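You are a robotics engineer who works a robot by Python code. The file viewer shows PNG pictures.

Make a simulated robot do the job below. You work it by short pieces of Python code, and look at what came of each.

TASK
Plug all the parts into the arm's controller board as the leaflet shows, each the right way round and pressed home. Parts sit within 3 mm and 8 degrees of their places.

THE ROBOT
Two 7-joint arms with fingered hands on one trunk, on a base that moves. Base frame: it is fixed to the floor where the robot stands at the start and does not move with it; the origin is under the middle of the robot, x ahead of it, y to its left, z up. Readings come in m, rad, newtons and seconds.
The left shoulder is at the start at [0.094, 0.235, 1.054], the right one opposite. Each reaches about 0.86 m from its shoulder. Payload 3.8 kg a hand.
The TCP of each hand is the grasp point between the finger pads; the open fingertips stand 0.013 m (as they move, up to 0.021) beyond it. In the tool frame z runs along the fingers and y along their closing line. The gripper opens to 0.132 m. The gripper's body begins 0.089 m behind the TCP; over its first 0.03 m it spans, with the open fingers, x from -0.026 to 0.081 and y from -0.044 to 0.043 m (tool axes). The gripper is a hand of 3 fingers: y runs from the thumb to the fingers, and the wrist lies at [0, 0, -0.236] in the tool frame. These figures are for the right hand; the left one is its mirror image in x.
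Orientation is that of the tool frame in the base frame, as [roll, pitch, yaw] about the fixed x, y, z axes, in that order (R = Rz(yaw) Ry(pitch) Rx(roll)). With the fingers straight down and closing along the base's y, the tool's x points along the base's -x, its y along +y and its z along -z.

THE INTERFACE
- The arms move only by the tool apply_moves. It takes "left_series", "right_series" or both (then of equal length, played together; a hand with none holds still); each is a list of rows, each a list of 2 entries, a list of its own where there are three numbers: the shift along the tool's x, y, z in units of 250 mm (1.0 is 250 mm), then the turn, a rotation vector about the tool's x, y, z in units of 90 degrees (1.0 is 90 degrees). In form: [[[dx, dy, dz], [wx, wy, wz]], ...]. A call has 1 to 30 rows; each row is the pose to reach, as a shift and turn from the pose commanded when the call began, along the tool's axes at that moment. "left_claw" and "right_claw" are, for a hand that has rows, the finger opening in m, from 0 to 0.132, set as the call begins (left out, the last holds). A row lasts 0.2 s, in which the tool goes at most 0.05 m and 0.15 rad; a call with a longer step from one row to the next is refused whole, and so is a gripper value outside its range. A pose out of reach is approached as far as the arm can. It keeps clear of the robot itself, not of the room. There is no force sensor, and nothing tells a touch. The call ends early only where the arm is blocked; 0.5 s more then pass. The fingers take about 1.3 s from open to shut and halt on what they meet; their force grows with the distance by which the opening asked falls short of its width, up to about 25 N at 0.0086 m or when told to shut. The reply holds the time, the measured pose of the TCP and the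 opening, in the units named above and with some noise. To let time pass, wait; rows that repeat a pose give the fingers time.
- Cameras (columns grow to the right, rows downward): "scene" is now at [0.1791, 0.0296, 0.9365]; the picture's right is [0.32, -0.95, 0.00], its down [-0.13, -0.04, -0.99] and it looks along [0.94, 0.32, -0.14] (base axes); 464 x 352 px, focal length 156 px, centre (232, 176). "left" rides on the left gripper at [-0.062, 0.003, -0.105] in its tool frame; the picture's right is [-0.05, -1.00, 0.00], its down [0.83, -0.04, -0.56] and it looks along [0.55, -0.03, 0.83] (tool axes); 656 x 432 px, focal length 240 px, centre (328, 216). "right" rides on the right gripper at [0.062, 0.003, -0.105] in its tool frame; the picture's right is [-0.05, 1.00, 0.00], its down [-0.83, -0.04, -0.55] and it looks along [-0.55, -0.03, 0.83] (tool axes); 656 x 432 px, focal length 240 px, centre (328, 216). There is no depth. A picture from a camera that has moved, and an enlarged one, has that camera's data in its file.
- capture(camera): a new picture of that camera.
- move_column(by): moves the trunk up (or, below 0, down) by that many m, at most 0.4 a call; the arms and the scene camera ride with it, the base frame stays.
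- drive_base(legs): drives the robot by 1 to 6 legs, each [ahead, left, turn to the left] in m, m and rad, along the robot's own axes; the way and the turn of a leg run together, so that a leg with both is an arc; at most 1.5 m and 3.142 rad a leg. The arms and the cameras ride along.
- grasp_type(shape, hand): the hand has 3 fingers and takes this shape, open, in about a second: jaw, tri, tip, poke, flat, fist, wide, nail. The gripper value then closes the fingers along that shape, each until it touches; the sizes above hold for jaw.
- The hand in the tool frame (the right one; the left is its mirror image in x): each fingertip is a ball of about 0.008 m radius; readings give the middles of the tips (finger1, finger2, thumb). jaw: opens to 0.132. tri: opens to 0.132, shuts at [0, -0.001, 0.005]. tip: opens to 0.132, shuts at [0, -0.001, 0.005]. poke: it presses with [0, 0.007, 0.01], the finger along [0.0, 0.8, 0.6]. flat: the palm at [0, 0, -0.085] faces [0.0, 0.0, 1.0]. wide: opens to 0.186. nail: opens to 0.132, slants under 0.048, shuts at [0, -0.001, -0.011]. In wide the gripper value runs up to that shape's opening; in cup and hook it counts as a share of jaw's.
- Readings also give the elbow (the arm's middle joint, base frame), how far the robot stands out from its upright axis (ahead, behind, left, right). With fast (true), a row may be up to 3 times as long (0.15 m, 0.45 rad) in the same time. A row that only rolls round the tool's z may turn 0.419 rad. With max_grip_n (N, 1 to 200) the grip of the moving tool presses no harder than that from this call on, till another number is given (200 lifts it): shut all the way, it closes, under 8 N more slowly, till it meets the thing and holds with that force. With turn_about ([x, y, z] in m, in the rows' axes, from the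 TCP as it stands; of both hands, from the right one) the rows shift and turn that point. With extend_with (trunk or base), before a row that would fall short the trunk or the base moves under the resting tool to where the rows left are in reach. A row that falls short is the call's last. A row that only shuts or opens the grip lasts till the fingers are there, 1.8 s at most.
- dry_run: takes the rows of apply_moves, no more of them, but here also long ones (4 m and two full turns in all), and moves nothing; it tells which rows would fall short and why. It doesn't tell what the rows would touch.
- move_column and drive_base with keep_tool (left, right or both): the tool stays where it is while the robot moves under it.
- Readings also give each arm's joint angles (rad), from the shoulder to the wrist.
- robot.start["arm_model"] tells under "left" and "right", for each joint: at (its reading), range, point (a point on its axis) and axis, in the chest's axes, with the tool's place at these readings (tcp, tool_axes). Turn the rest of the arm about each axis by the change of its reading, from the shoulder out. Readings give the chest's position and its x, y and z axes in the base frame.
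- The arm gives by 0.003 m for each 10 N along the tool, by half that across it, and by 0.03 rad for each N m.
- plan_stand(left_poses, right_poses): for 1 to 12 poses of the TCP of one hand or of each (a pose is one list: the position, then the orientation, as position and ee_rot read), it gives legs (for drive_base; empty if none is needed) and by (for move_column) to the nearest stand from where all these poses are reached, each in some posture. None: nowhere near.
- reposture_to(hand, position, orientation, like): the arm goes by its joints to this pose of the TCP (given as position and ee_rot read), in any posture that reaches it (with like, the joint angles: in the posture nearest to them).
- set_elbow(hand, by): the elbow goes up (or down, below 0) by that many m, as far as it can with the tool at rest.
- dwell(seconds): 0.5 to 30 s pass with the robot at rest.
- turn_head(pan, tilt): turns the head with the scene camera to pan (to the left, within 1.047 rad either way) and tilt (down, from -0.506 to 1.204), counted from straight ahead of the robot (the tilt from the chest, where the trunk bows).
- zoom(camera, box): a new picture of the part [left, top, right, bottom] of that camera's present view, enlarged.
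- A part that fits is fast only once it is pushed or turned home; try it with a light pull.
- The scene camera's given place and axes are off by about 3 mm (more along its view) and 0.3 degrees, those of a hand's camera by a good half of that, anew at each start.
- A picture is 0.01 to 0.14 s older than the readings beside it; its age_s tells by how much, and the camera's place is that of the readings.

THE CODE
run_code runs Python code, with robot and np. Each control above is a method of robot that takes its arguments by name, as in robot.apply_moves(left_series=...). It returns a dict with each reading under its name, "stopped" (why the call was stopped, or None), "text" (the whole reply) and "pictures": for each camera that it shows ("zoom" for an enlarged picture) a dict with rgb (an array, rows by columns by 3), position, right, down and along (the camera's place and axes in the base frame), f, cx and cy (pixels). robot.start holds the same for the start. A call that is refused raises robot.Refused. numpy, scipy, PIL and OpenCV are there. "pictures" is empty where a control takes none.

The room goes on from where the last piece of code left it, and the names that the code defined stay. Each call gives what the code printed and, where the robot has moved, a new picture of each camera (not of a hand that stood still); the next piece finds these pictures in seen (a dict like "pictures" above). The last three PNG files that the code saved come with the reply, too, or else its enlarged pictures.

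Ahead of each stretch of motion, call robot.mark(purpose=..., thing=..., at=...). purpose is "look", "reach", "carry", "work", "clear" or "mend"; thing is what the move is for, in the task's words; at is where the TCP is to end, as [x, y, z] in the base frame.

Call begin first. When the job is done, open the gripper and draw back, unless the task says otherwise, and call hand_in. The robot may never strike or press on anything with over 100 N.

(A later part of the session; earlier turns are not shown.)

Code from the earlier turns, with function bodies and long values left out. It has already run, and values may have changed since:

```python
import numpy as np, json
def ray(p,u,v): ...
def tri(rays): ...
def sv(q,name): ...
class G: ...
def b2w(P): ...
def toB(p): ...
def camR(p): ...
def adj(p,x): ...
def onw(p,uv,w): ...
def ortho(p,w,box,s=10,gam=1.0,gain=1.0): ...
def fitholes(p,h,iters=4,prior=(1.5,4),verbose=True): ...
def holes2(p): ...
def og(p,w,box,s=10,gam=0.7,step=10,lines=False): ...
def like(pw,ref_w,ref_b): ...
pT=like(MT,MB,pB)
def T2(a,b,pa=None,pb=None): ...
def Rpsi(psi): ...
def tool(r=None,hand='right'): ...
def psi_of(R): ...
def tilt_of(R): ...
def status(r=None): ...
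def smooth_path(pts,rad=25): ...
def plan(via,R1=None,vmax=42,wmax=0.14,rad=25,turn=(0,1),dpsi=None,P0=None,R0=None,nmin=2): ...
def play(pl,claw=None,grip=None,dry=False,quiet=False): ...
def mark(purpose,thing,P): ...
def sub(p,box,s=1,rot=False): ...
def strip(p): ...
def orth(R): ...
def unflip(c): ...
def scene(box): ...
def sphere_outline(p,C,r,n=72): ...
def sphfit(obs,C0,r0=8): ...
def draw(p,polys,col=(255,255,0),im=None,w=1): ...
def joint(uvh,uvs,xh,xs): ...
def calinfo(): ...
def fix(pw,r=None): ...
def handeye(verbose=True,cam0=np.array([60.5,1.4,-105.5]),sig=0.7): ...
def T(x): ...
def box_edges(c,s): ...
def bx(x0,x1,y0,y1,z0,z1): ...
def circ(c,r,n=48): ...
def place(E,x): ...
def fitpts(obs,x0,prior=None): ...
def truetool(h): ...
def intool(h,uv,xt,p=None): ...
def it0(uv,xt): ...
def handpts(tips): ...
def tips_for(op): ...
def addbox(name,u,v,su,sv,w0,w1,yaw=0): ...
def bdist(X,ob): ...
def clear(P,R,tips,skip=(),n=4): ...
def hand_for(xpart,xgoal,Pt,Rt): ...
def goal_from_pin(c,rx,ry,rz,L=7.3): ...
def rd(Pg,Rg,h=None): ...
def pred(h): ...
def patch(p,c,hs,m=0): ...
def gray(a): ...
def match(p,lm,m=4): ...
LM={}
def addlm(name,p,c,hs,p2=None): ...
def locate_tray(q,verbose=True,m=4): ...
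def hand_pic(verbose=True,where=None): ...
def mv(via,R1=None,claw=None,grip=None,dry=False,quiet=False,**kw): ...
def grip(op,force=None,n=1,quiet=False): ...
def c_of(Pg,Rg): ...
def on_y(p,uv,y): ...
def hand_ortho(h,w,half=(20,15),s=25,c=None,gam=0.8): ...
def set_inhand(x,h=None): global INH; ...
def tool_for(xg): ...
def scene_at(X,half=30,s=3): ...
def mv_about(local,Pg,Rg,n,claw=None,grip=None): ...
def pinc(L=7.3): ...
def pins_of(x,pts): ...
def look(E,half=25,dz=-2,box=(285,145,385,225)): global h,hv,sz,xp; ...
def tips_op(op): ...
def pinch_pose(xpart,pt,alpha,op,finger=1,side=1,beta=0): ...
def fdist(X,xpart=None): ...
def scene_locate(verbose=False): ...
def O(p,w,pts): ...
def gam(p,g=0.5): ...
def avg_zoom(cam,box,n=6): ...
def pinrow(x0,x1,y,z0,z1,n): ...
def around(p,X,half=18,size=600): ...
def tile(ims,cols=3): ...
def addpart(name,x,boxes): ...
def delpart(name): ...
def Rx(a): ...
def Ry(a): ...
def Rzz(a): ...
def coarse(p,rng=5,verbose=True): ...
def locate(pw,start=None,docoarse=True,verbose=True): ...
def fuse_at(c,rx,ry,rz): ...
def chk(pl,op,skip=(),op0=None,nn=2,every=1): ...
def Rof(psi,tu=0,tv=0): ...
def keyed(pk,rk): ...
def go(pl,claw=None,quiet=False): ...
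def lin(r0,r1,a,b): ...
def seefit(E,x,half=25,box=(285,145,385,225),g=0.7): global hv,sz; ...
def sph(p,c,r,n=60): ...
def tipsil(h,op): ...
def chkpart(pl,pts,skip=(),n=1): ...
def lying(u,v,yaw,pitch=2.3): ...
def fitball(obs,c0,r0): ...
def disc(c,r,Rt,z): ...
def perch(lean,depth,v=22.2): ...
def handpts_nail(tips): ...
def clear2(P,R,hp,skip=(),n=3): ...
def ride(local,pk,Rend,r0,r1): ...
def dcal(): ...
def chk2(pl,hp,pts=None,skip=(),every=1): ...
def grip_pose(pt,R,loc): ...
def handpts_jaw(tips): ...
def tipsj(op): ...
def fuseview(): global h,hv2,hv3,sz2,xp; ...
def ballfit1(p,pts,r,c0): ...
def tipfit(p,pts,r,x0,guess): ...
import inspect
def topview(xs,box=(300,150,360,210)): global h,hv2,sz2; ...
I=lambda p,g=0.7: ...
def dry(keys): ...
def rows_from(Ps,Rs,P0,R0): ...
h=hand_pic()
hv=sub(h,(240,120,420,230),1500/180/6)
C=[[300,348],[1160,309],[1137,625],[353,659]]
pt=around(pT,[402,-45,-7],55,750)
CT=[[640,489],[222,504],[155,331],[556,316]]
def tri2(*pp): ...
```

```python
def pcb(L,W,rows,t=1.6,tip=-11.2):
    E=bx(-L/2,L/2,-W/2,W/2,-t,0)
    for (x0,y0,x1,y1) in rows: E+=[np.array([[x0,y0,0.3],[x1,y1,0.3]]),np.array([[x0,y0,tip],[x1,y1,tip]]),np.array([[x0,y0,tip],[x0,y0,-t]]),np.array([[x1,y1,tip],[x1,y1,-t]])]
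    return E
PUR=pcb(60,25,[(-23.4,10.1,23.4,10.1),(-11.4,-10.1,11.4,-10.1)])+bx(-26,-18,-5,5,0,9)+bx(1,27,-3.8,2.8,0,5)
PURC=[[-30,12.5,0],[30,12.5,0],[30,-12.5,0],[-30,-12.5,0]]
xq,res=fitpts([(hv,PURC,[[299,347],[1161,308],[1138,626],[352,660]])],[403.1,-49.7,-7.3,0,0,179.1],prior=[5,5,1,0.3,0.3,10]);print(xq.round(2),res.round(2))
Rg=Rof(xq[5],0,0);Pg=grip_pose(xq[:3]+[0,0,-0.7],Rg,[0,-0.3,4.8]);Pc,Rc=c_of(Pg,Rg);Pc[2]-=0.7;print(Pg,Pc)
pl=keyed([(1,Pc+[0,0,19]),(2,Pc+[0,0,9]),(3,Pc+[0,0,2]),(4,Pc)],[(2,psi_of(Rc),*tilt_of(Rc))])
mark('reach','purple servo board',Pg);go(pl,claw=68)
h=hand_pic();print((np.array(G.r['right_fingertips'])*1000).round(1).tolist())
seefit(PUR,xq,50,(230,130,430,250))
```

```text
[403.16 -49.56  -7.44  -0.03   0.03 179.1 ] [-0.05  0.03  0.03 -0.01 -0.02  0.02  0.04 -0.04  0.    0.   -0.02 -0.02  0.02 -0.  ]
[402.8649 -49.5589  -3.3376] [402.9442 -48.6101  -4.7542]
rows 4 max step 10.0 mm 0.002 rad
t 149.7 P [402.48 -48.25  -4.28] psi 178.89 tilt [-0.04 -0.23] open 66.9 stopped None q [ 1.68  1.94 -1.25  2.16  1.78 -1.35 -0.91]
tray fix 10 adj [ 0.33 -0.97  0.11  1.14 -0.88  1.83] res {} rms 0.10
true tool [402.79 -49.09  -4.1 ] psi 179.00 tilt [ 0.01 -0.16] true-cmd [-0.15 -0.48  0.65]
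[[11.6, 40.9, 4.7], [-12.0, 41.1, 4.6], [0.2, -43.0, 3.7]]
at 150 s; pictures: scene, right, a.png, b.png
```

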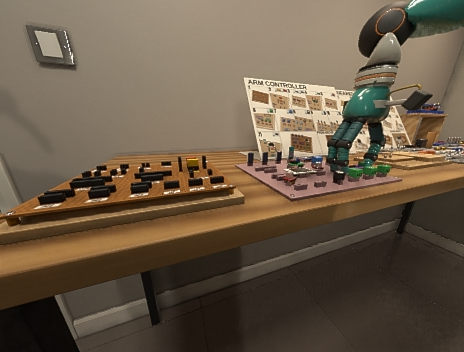

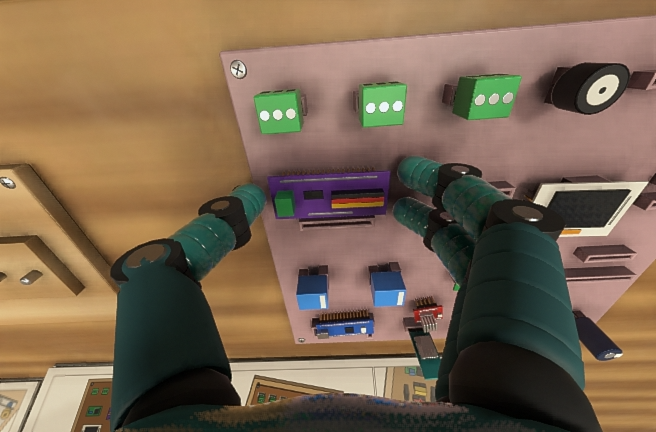

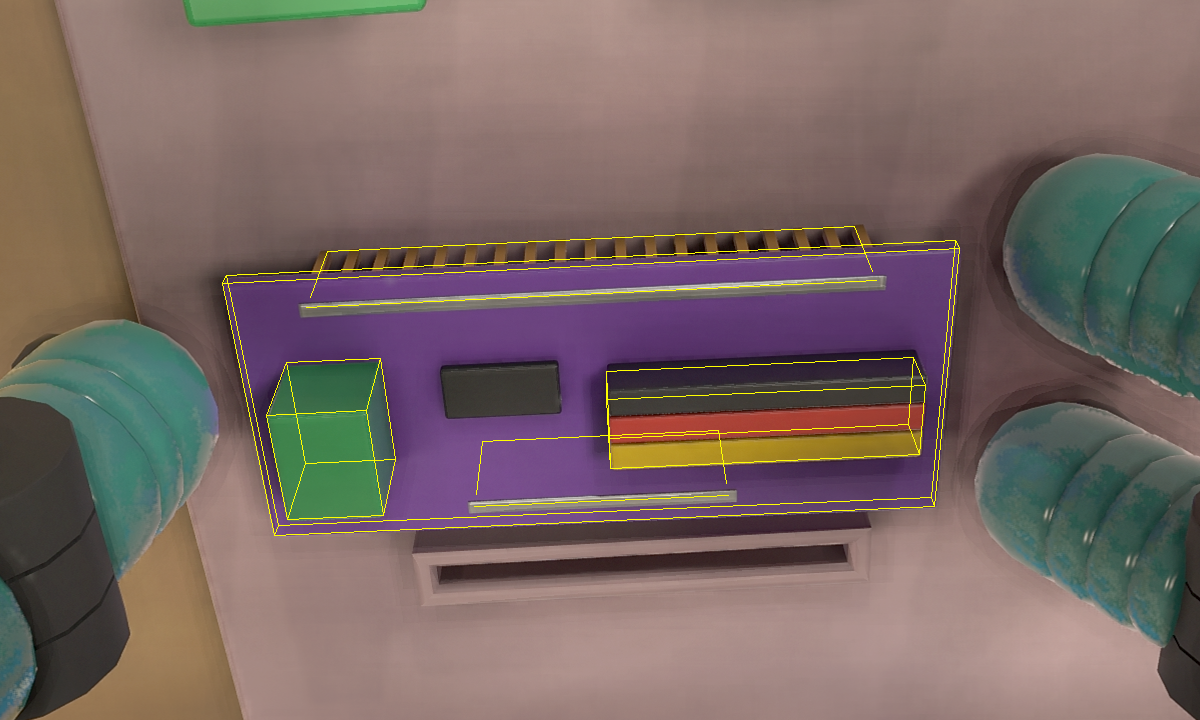

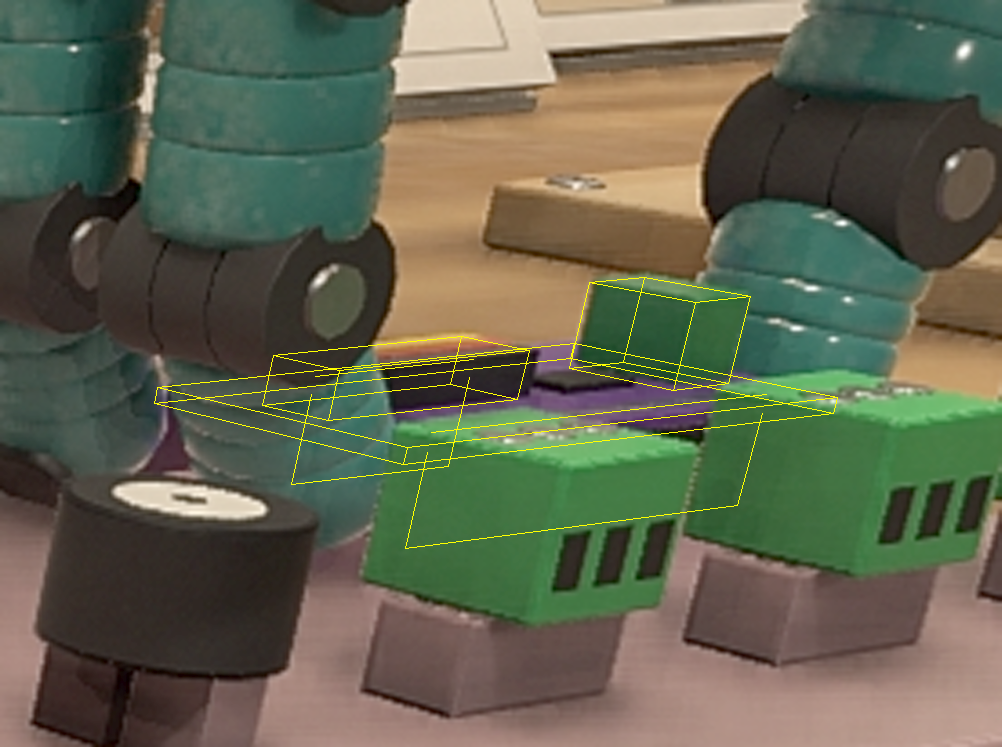

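```python
P0,R0=G.cmd
pl=(np.array([P0+[0,-0.25,0.5]]*3),[R0]*3,P0,R0)
go(pl,claw=55)
h=hand_pic();print((np.array(G.r['right_fingertips'])*1000).round(1).tolist())
seefit(PUR,xq,50,(230,130,430,250))
```

```text
t 151.2 P [402.58 -48.23  -3.98] psi 178.95 tilt [ 0.09 -0.17] open 56.8 stopped None q [ 1.68  1.94 -1.25  2.16  1.77 -1.35 -0.91]
tray fix 10 adj [-0.07 -0.88  0.13  0.24 -1.87 -0.64] res {'h1': 0.47} rms 0.14
true tool [402.74 -49.08  -3.83] psi 178.91 tilt [ 0.19 -0.16] true-cmd [-0.2  -0.22  0.42]
[[12.3, 35.7, 4.3], [-12.6, 37.1, 5.2], [0.1, -37.3, 3.9]]
at 151 s; pictures: scene, right, a.png, b.png
```

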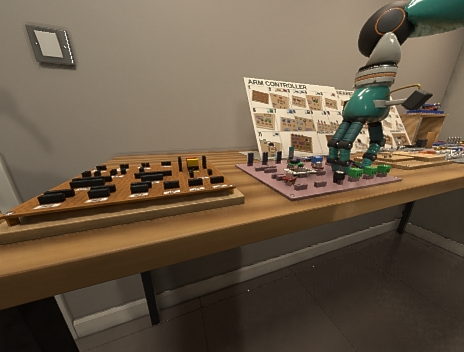

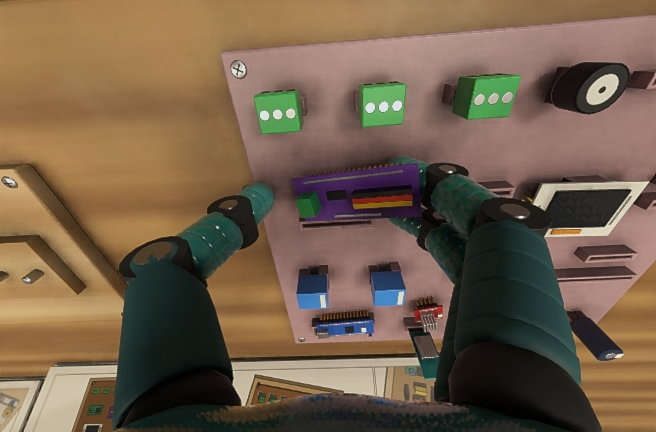

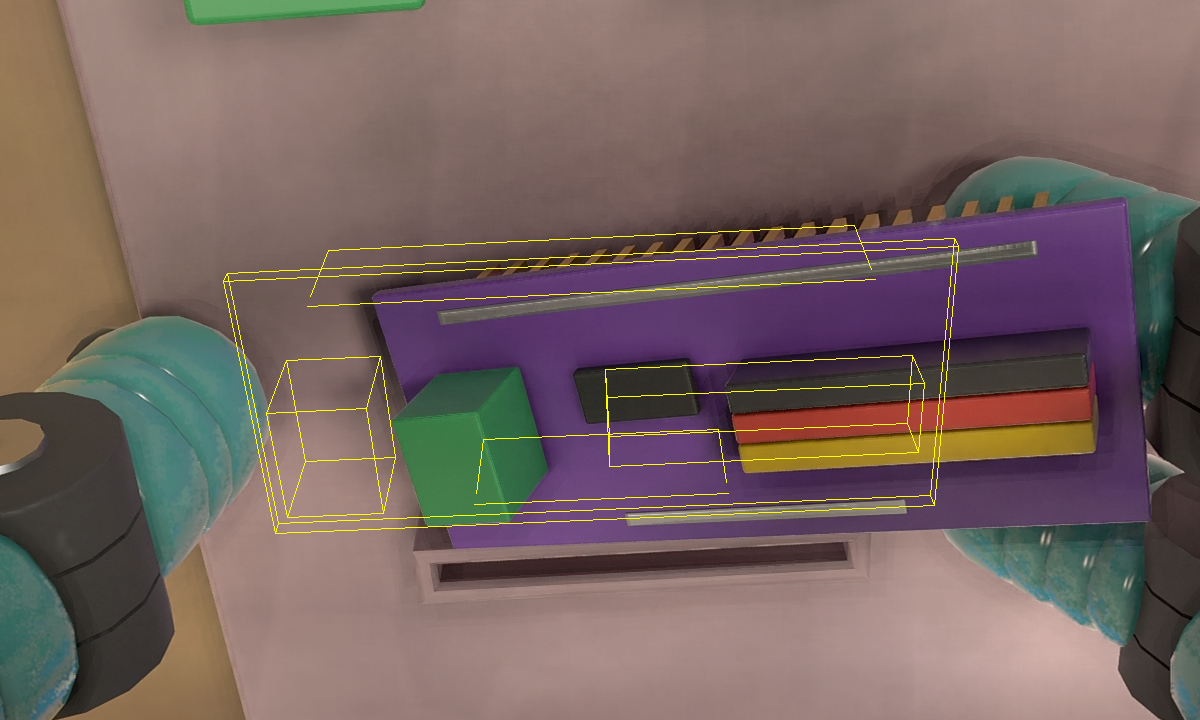

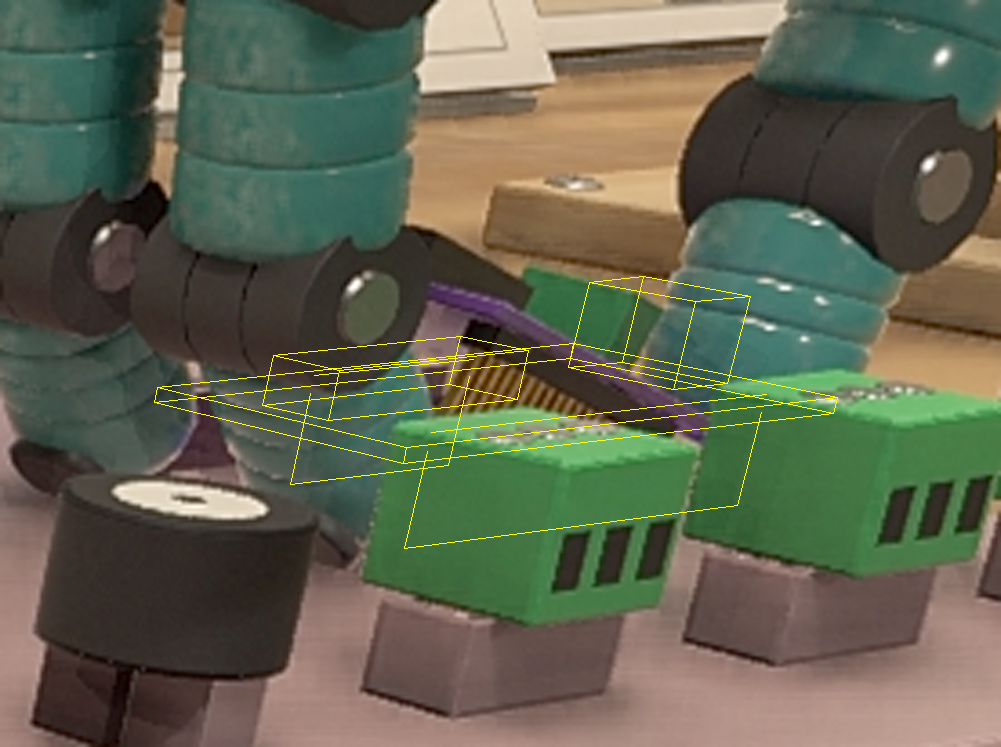

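```python
xt,res=fitpts([(hv,PURC+[[-26,5,9],[-18,5,9],[-18,-5,9],[27,3.8,5],[27,-3.8,5],[1,-3.8,5]],[[373,297],[1127,203],[1149,521],[455,549],[394,416],[476,412],[510,521],[1086,354],[1093,452],[744,472]])],[391,-49.5,0,0,-20,179],prior=[50,50,50,50,50,50]);print(xt.round(2),res.round(2))
PUR=pcb(60,25,[(-23.4,10.1,23.4,10.1),(-11.4,-10.1,11.4,-10.1)])+bx(-26,-18,-5,5,0,9)+bx(1,27,-3.8,3.8,0,5)
PP=[(-23.4,10.1,-11.2),(23.4,10.1,-11.2),(-11.4,-10.1,-11.2),(11.4,-10.1,-11.2),(30,12.5,-1.6),(30,-12.5,-1.6)]
print(pins_of(xt,PP).round(1).tolist())
Pt,Rt=truetool(h);tips=np.array(G.r['right_fingertips'])*1000;print((tips@Rt.T+Pt).round(1))
hv=sub(h,(280,140,450,240),1500/170/6);draw(gam(hv,0.6),place(PUR,xt)).save('a.png')
sz=scene_at([385,-50,-5],40);draw(gam(sz,0.6),place(PUR,xt)).save('b.png');sv(gam(sz,0.55),'c.png')
```

```text
[391.55 -52.91   0.43  -7.13 -18.34 192.11] [-0.01 -0.13 -0.15 -0.05  0.06  0.09 -0.07 -0.03 -0.17  0.17  0.23 -0.09  0.14  0.01 -0.07 -0.02  0.1   0.02 -0.05  0.04  0.   -0.01  0.   -0.02  0.    0.04]
[[411.3, -57.5, -18.7], [367.8, -66.8, -4.0], [396.7, -40.1, -12.5], [375.5, -44.7, -5.3], [365.3, -71.0, 6.9], [361.0, -46.6, 9.8]]
[[366.8 -60.7  -8.2]
 [365.9 -35.8  -9.2]
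 [440.  -49.9  -7.6]]
at 151 s; pictures: a.png, b.png, c.png
```

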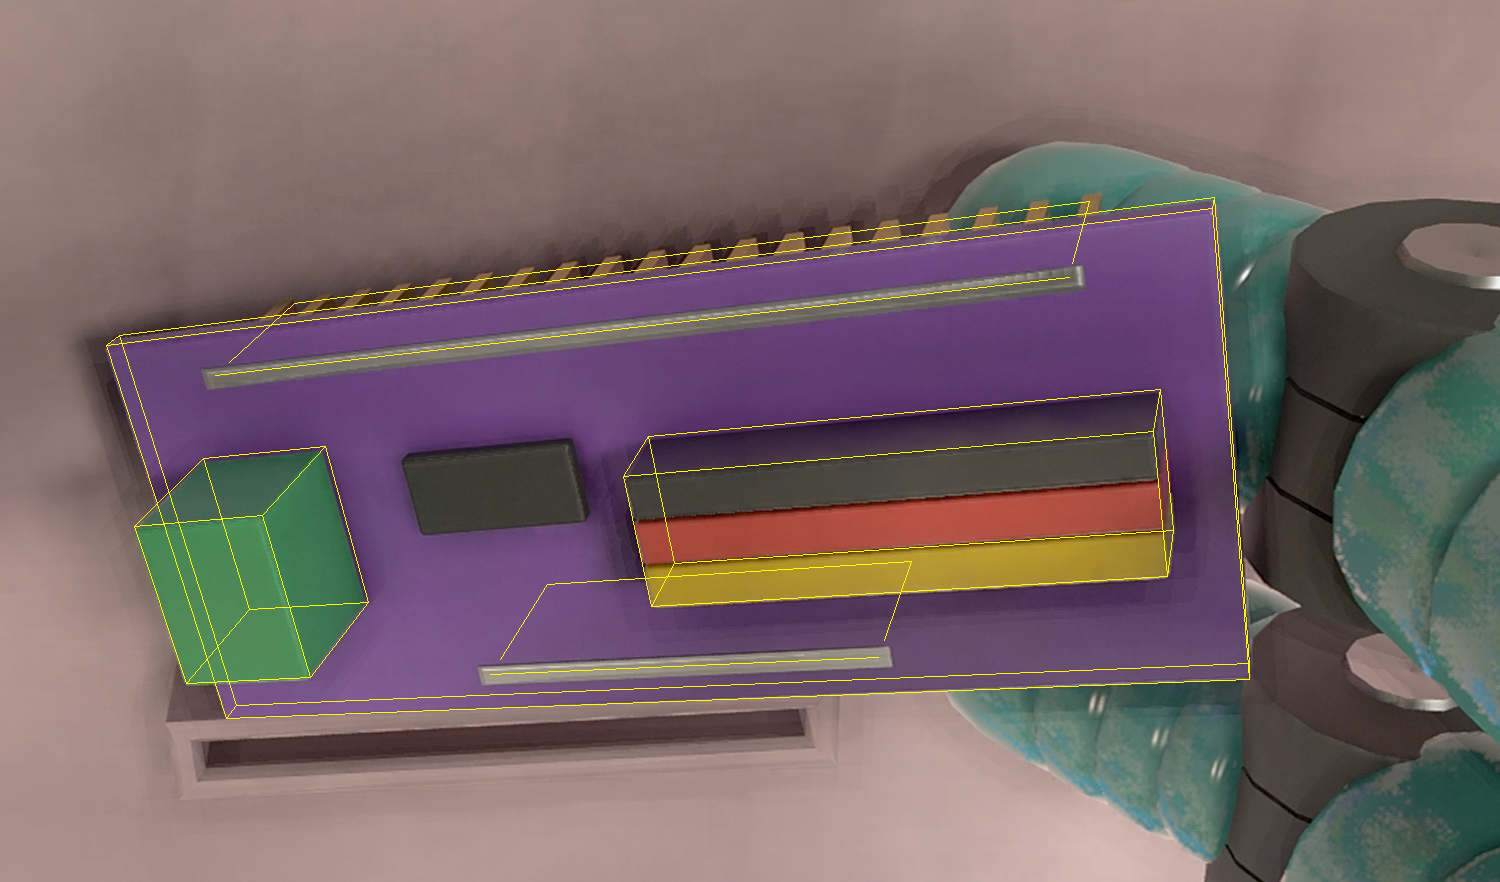

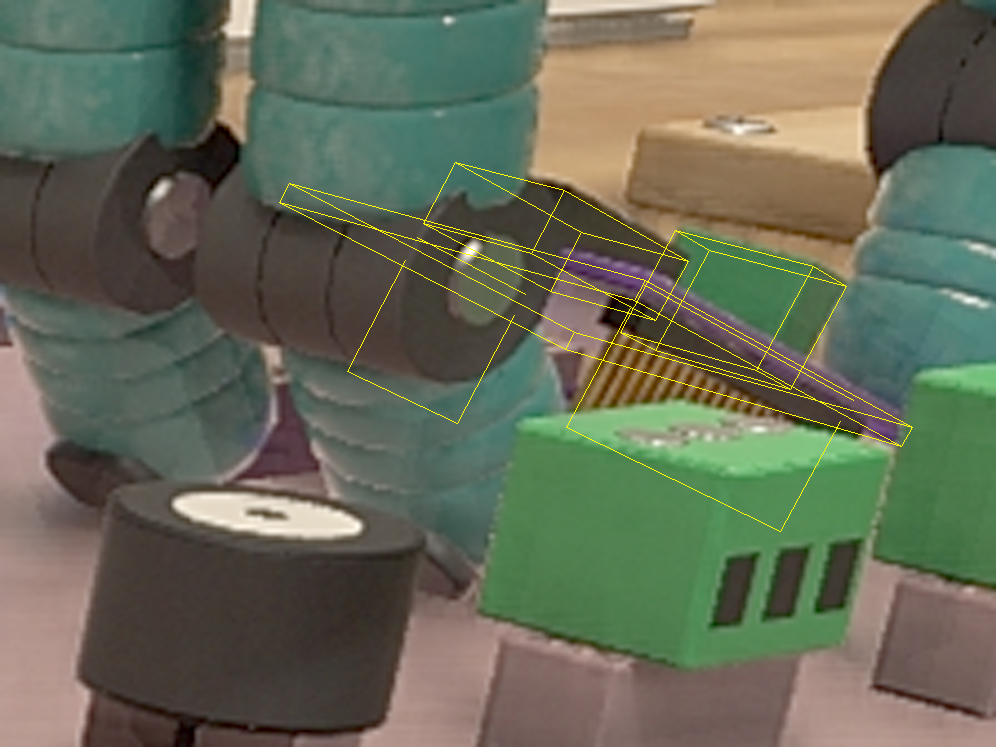

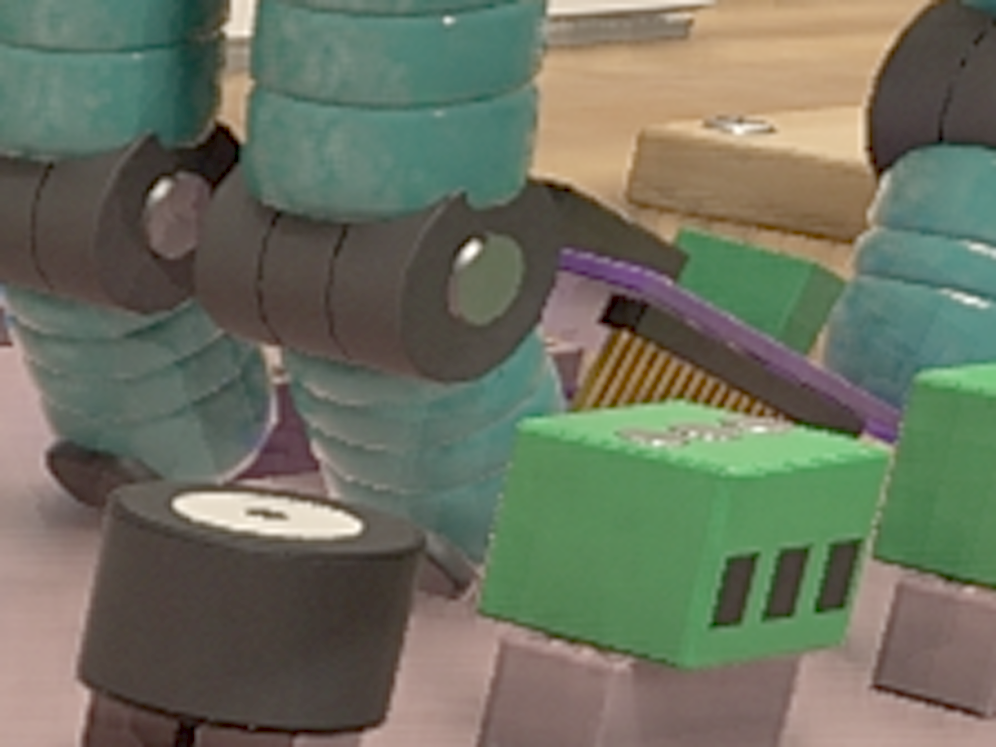

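```python
addbox('hNa',400.05,-30.25,42.9,6,-18.1,-9.6);addbox('hNb',400.05,-45.45,35,6,-18.1,-9.6)
P0,R0=G.cmd
pl=(np.array([P0+[0,v_,w_] for v_,w_ in [(1,0.5),(3,1),(5,1),(6.5,1)]]),[R0]*4,P0,R0)
mark('mend','purple servo board',pl[0][-1]);go(pl)
h=hand_pic();print((np.array(G.r['right_fingertips'])*1000).round(1).tolist())
hv=sub(h,(280,140,450,240),1500/170/6);draw(gam(hv,0.6),place(PUR,xt)).save('a.png')
scene_locate();sz=scene_at([385,-50,-5],40);draw(gam(sz,0.6),place(PUR,xt)).save('b.png')
```

```text
t 152.4 P [403.33 -42.62  -3.58] psi 178.95 tilt [ 0.09 -0.23] open 54.9 stopped None q [ 1.68  1.92 -1.24  2.13  1.77 -1.36 -0.91]
tray fix 11 adj [-0.56 -0.03  0.69  0.41 -2.11 -0.9 ] res {'buzz': 0.27, 'h4': 0.46} rms 0.14
true tool [403.04 -42.61  -2.86] psi 178.90 tilt [ 0.21 -0.21] true-cmd [ 0.1  -0.25  0.39]
[[12.3, 35.7, 4.3], [-11.9, 36.5, 4.9], [0.4, -36.5, 3.3]]
at 152 s; pictures: scene, right, a.png, b.png
```

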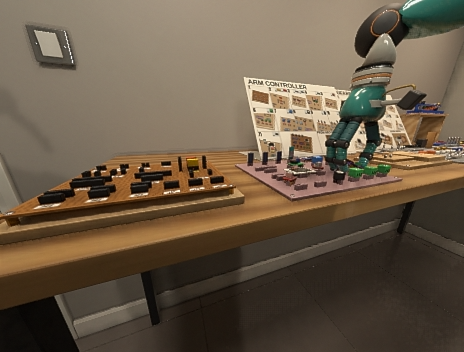

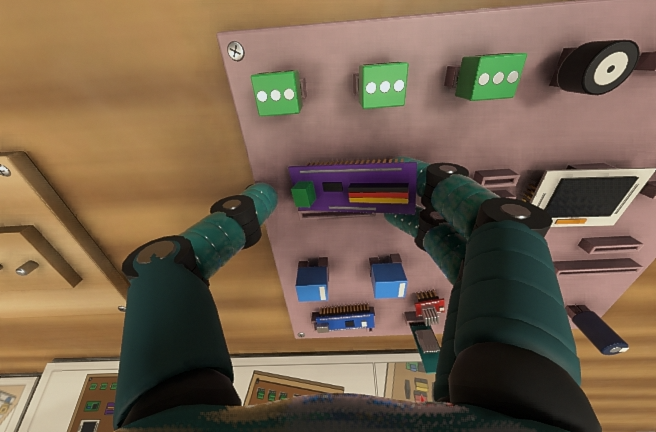

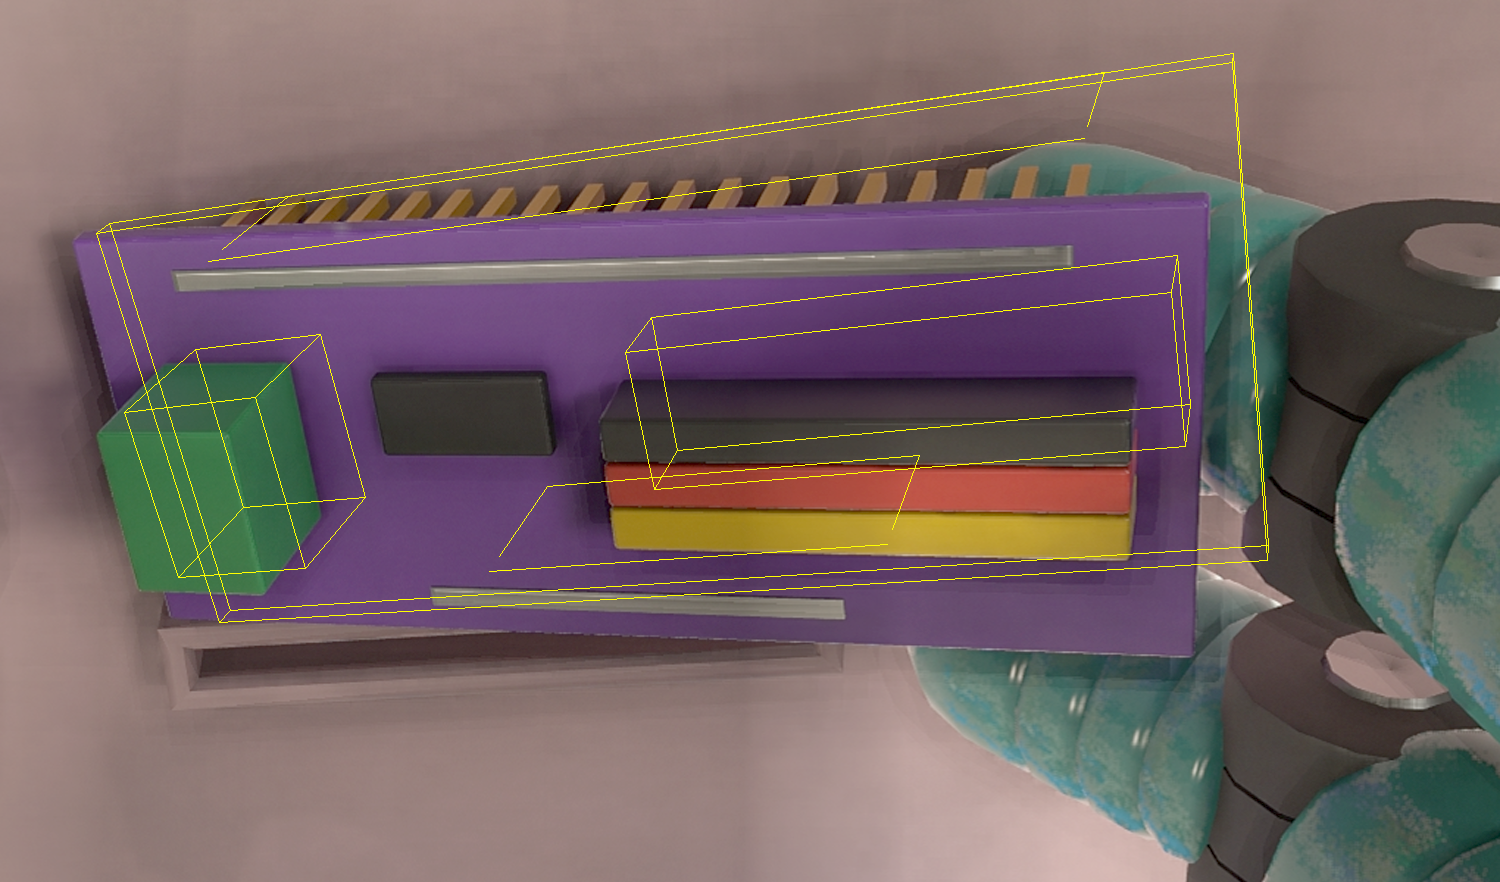

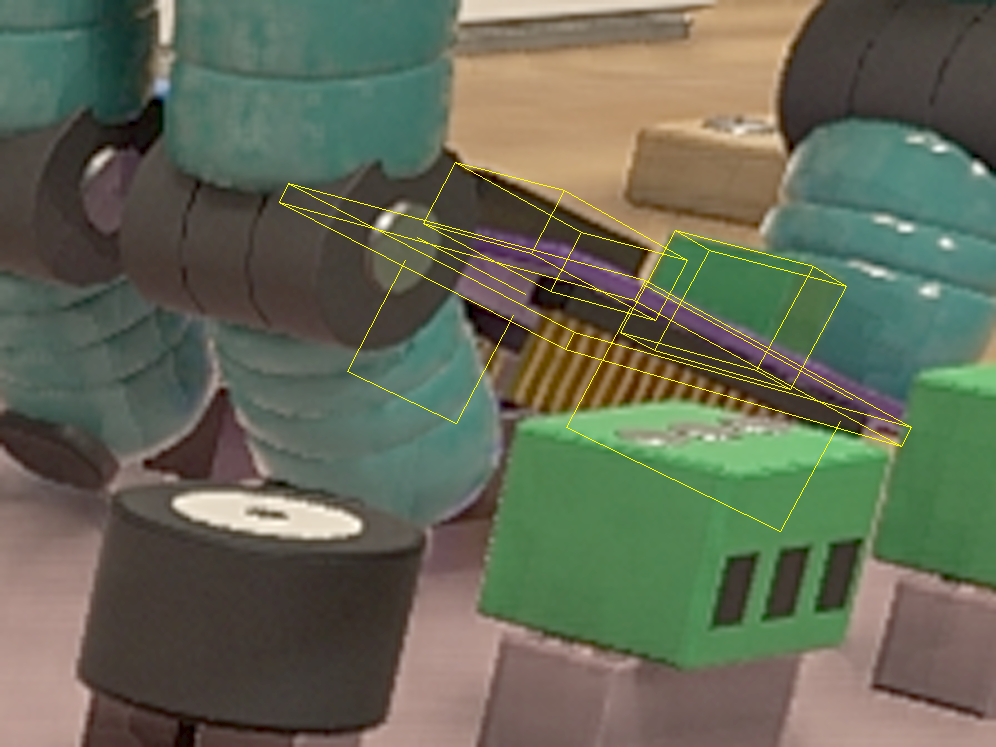

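```python
xt,res=fitpts([(hv,PURC+[[-26,5,9],[-18,5,9],[-18,-5,9],[27,3.8,5],[27,-3.8,5],[1,-3.8,5]],[[73,241],[1210,202],[1194,656],[169,618],[98,433],[229,434],[264,594],[1131,421],[1130,559],[617,548]])],xt,prior=[50,50,50,50,50,50]);print(xt.round(2),res.round(2))
print(pins_of(xt,PP).round(1).tolist())
Pt,Rt=truetool(h);tips=np.array(G.r['right_fingertips'])*1000;print((tips@Rt.T+Pt).round(1))
draw(gam(hv,0.6),place(PUR,xt)).save('a.png');draw(gam(sz,0.6),place(PUR,xt)).save('b.png')
for op in (55,70,80,90): print(op,clear2(Pt,Rt,handpts_jaw(tipsj(op)),('tray',),4))
```

```text
[393.4  -49.54  -0.11  -1.63 -18.24 185.71] [-0.08 -0.08 -0.02 -0.01 -0.06  0.04  0.06  0.02 -0.09 -0.01  0.05 -0.04  0.18  0.09  0.05 -0.05 -0.02  0.04 -0.08  0.01  0.01  0.01 -0.    0.02  0.   -0.02]
[[412.9, -57.4, -18.3], [368.7, -61.8, -3.7], [399.7, -38.4, -14.0], [378.2, -40.6, -6.9], [365.7, -64.8, 7.4], [363.4, -39.9, 8.1]]
[[367.1 -54.2  -7.3]
 [366.8 -30.   -7.9]
 [439.5 -43.7  -6. ]]
55 [(3.0, 'hNa', 'f2'), (8.3, 'hNb', 'f1'), (11.4, 'drv1.1', 'f2d'), (14.9, 'drv1.0', 'f2d')]
70 [(8.3, 'drv1.1', 'f2d'), (10.5, 'hNa', 'f2'), (11.1, 'drv1.0', 'f2d'), (15.4, 'hNb', 'f1')]
80 [(6.5, 'drv1.1', 'f2d'), (7.2, 'drv1.0', 'f2n'), (15.5, 'hNa', 'f2'), (18.3, 'hD2a', 'f2n')]
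90 [(2.2, 'drv1.0', 'f2n'), (3.7, 'drv1.1', 'f2d'), (13.4, 'hD2a', 'f2n'), (16.3, 'hD2b', 'f1n')]
at 152 s; pictures: a.png, b.png
```

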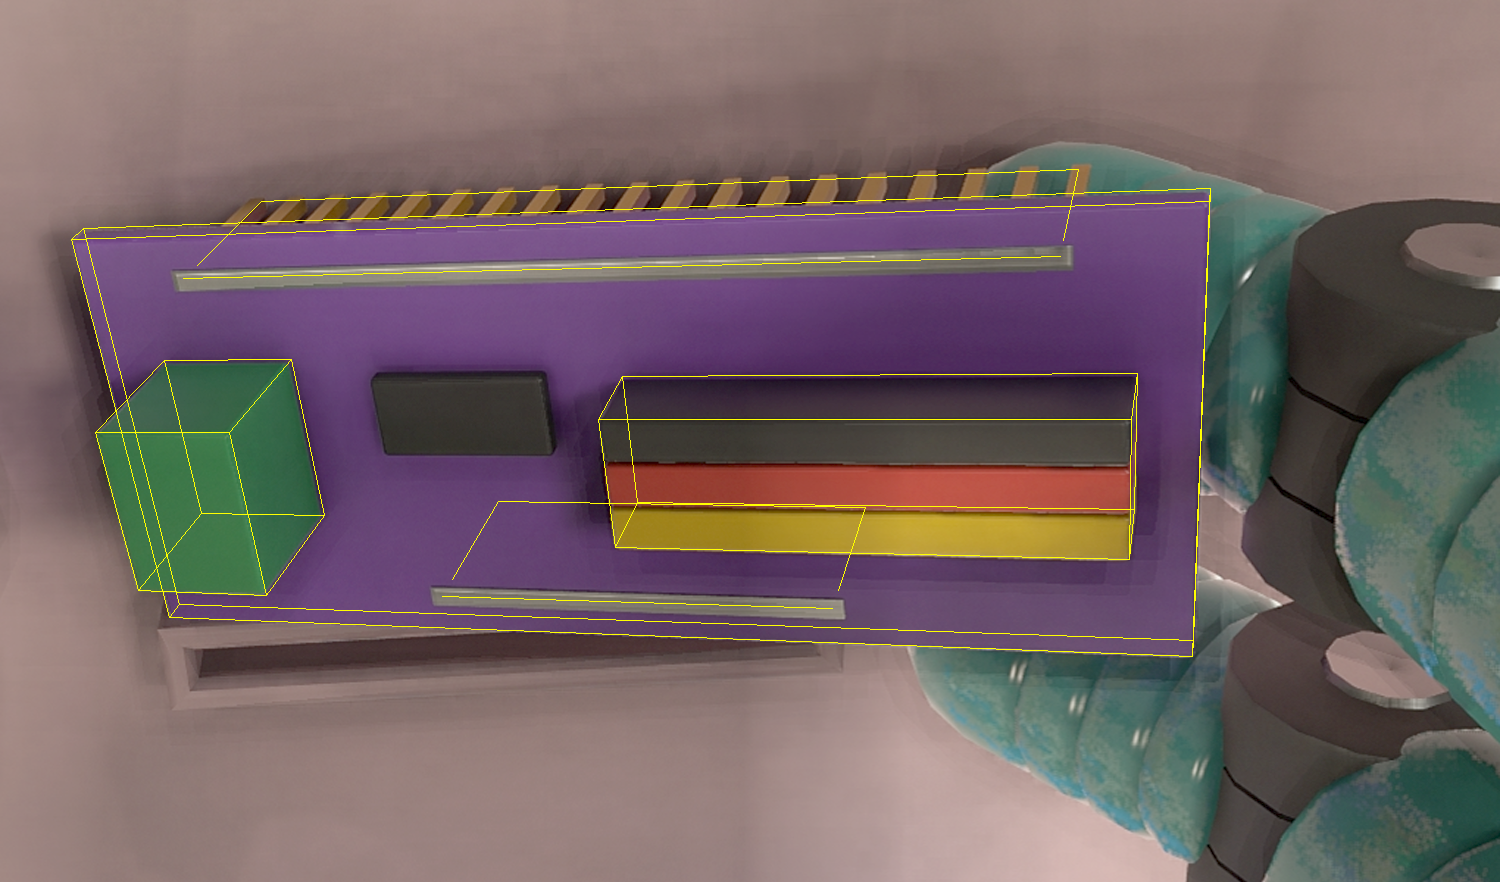

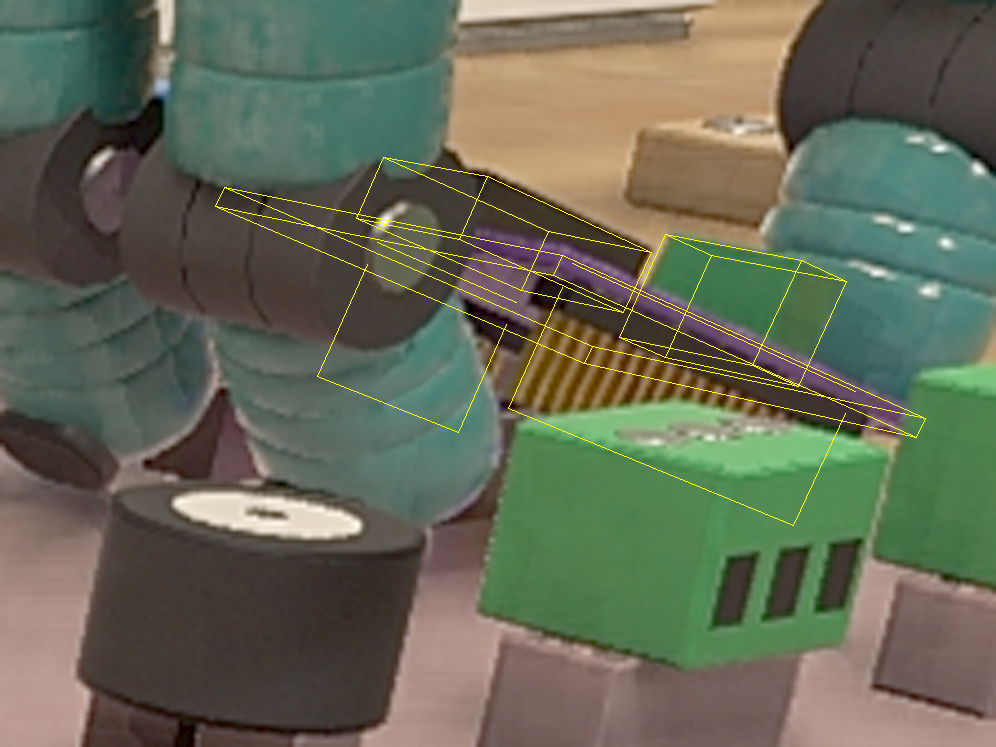

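```python
P0,R0=G.cmd
pl=(np.array([P0+[u_,v_,w_] for u_,v_,w_ in [(-1,0.3,-0.3),(-3,0.5,-0.6),(-6,0.5,-0.6),(-9,0,-0.3),(-11,-1,0)]]),[R0]*5,P0,R0)
mark('mend','purple servo board',pl[0][-1]);go(pl,claw=68)
for k in ('purA','purB'): LM.pop(k,None)
h=hand_pic();print((np.array(G.r['right_fingertips'])*1000).round(1).tolist())
xg=np.array([389.5,-49.5,-7.4,0,0,185])
hv=sub(h,(250,140,420,240),1500/170/6);draw(gam(hv,0.6),place(PUR,xg)).save('a.png')
scene_locate();sz=scene_at([385,-50,-5],40);draw(gam(sz,0.6),place(PUR,xg)).save('b.png')
```

```text
t 153.7 P [391.96 -43.78  -2.68] psi 178.95 tilt [ 0.09 -0.17] open 67.5 stopped None q [ 1.69  1.9  -1.23  2.16  1.77 -1.37 -0.87]
tray fix 9 adj [-0.13 -0.48  0.15 -0.12 -2.37 -0.55] res {'h1': 0.49} rms 0.13
true tool [392.11 -44.28  -2.53] psi 178.92 tilt [ 0.22 -0.18] true-cmd [ 0.16 -0.92  0.72]
[[12.4, 42.1, 4.2], [-12.1, 41.9, 4.7], [0.2, -43.0, 3.7]]
at 154 s; pictures: scene, right, a.png, b.png
```

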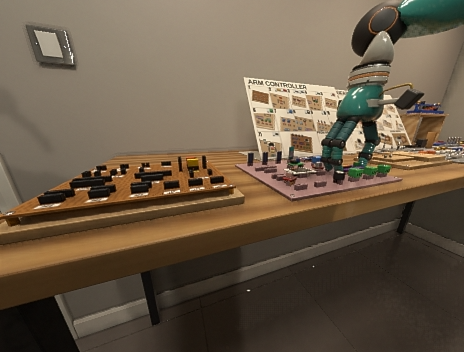

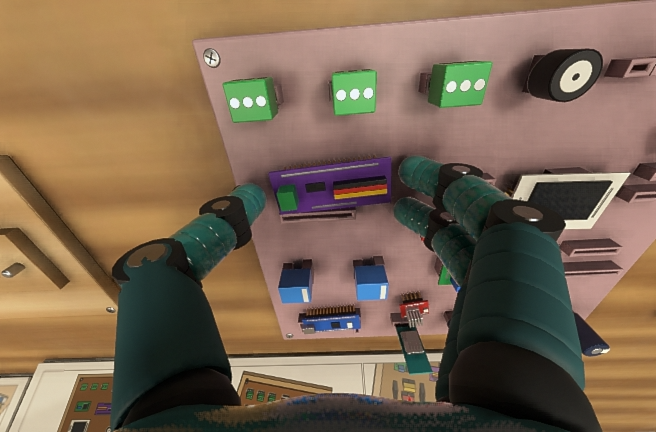

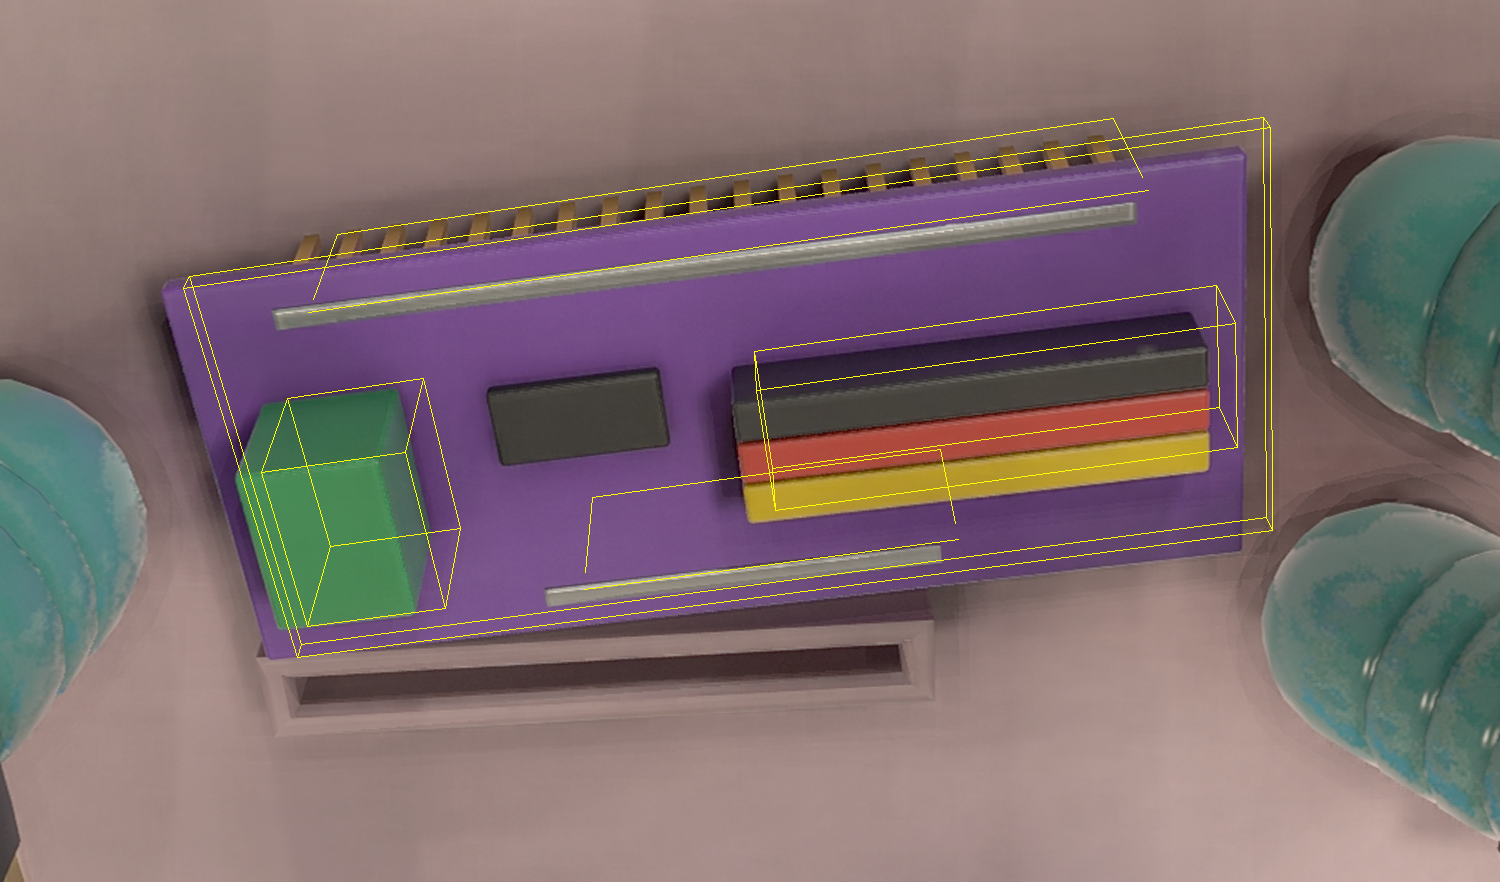

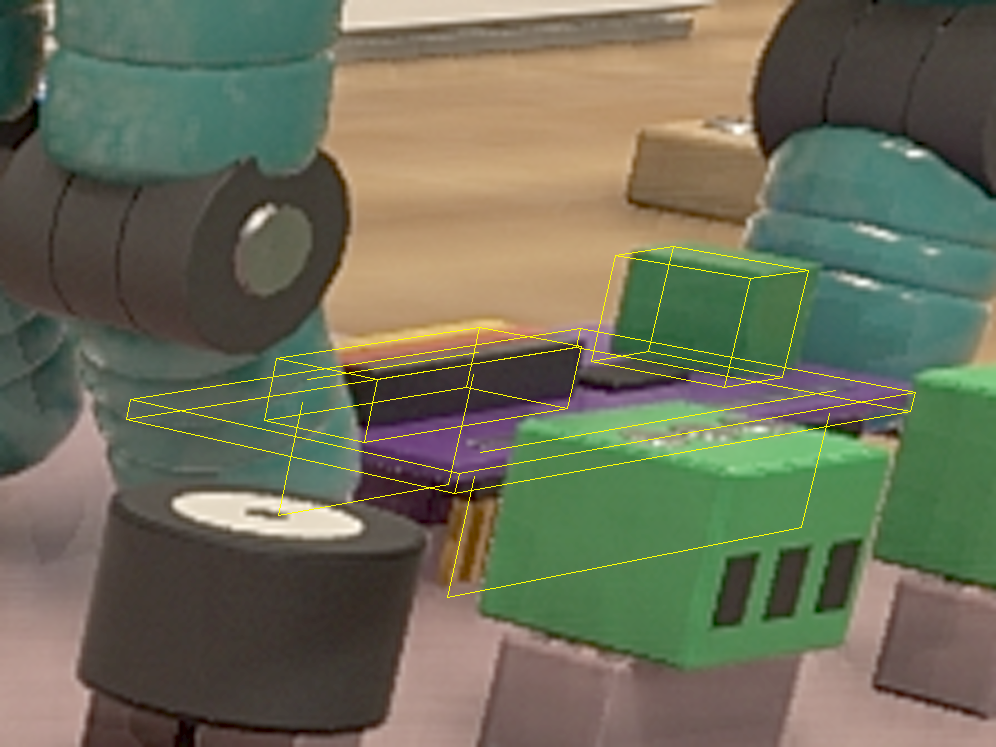

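```python
PURP=PURC+[[-26,5,9],[-18,5,9],[-18,-5,9],[27,3.8,5],[27,-3.8,5],[1,-3.8,5]]
xq,res=fitpts([(hv,PURP,[[162,293],[1246,154],[1242,550],[269,659],[235,477],[379,461],[417,611],[1207,348],[1210,469],[749,523]])],[391,-48.7,-7.4,0,0,184],prior=[50,50,50,0.5,0.5,50]);print(xq.round(2),res.round(2))
Rg=Rof(xq[5],-0.7,0);Pg=grip_pose(xq[:3]+[0,0,0.3],Rg,[0,-0.3,4.1]);Pc,Rc=c_of(Pg,Rg);print(Pg,Pc)
pl=keyed([(2,Pc)],[(2,psi_of(Rc),*tilt_of(Rc))])
mark('mend','purple servo board',Pg);go(pl)
h=hand_pic();tips=np.array(G.r['right_fingertips'])*1000;print(tips.round(1).tolist())
Pt,Rt=truetool(h);t,R=T(xq);print('tips in part frame',((tips@Rt.T+Pt-t)@R).round(2))
seefit(PUR,xq,50,(230,130,430,250))
```

```text
[391.03 -48.81  -7.47   0.26  -0.11 183.83] [-0.03 -0.14 -0.   -0.05 -0.01  0.05  0.07  0.05  0.02 -0.01  0.05 -0.08  0.05  0.22  0.05 -0.07 -0.12  0.05 -0.07 -0.01  0.   -0.   -0.    0.08 -0.03 -0.  ]
[390.784  -48.8251  -3.0701] [390.6214 -47.9041  -3.7941]
rows 2 max step 2.4 mm 0.044 rad
t 154.7 P [390.07 -46.95  -4.68] psi 184.05 tilt [-0.97  0.22] open 67.5 stopped None q [ 1.68  1.92 -1.23  2.17  1.78 -1.35 -0.97]
tray fix 9 adj [-0.07 -0.69  1.44 -1.   -4.87  0.82] res {} rms 0.08
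true tool [390.47 -47.75  -3.33] psi 184.10 tilt [-0.69  0.16] true-cmd [-0.16  0.15  0.47]
[[12.4, 42.1, 4.2], [-12.1, 41.9, 4.7], [0.2, -43.0, 3.7]]
tips in part frame [[ 42.59  11.49   0.26]
 [ 42.5  -13.01  -0.04]
 [-42.46  -1.1    0.03]]
at 155 s; pictures: scene, right, a.png, b.png
```

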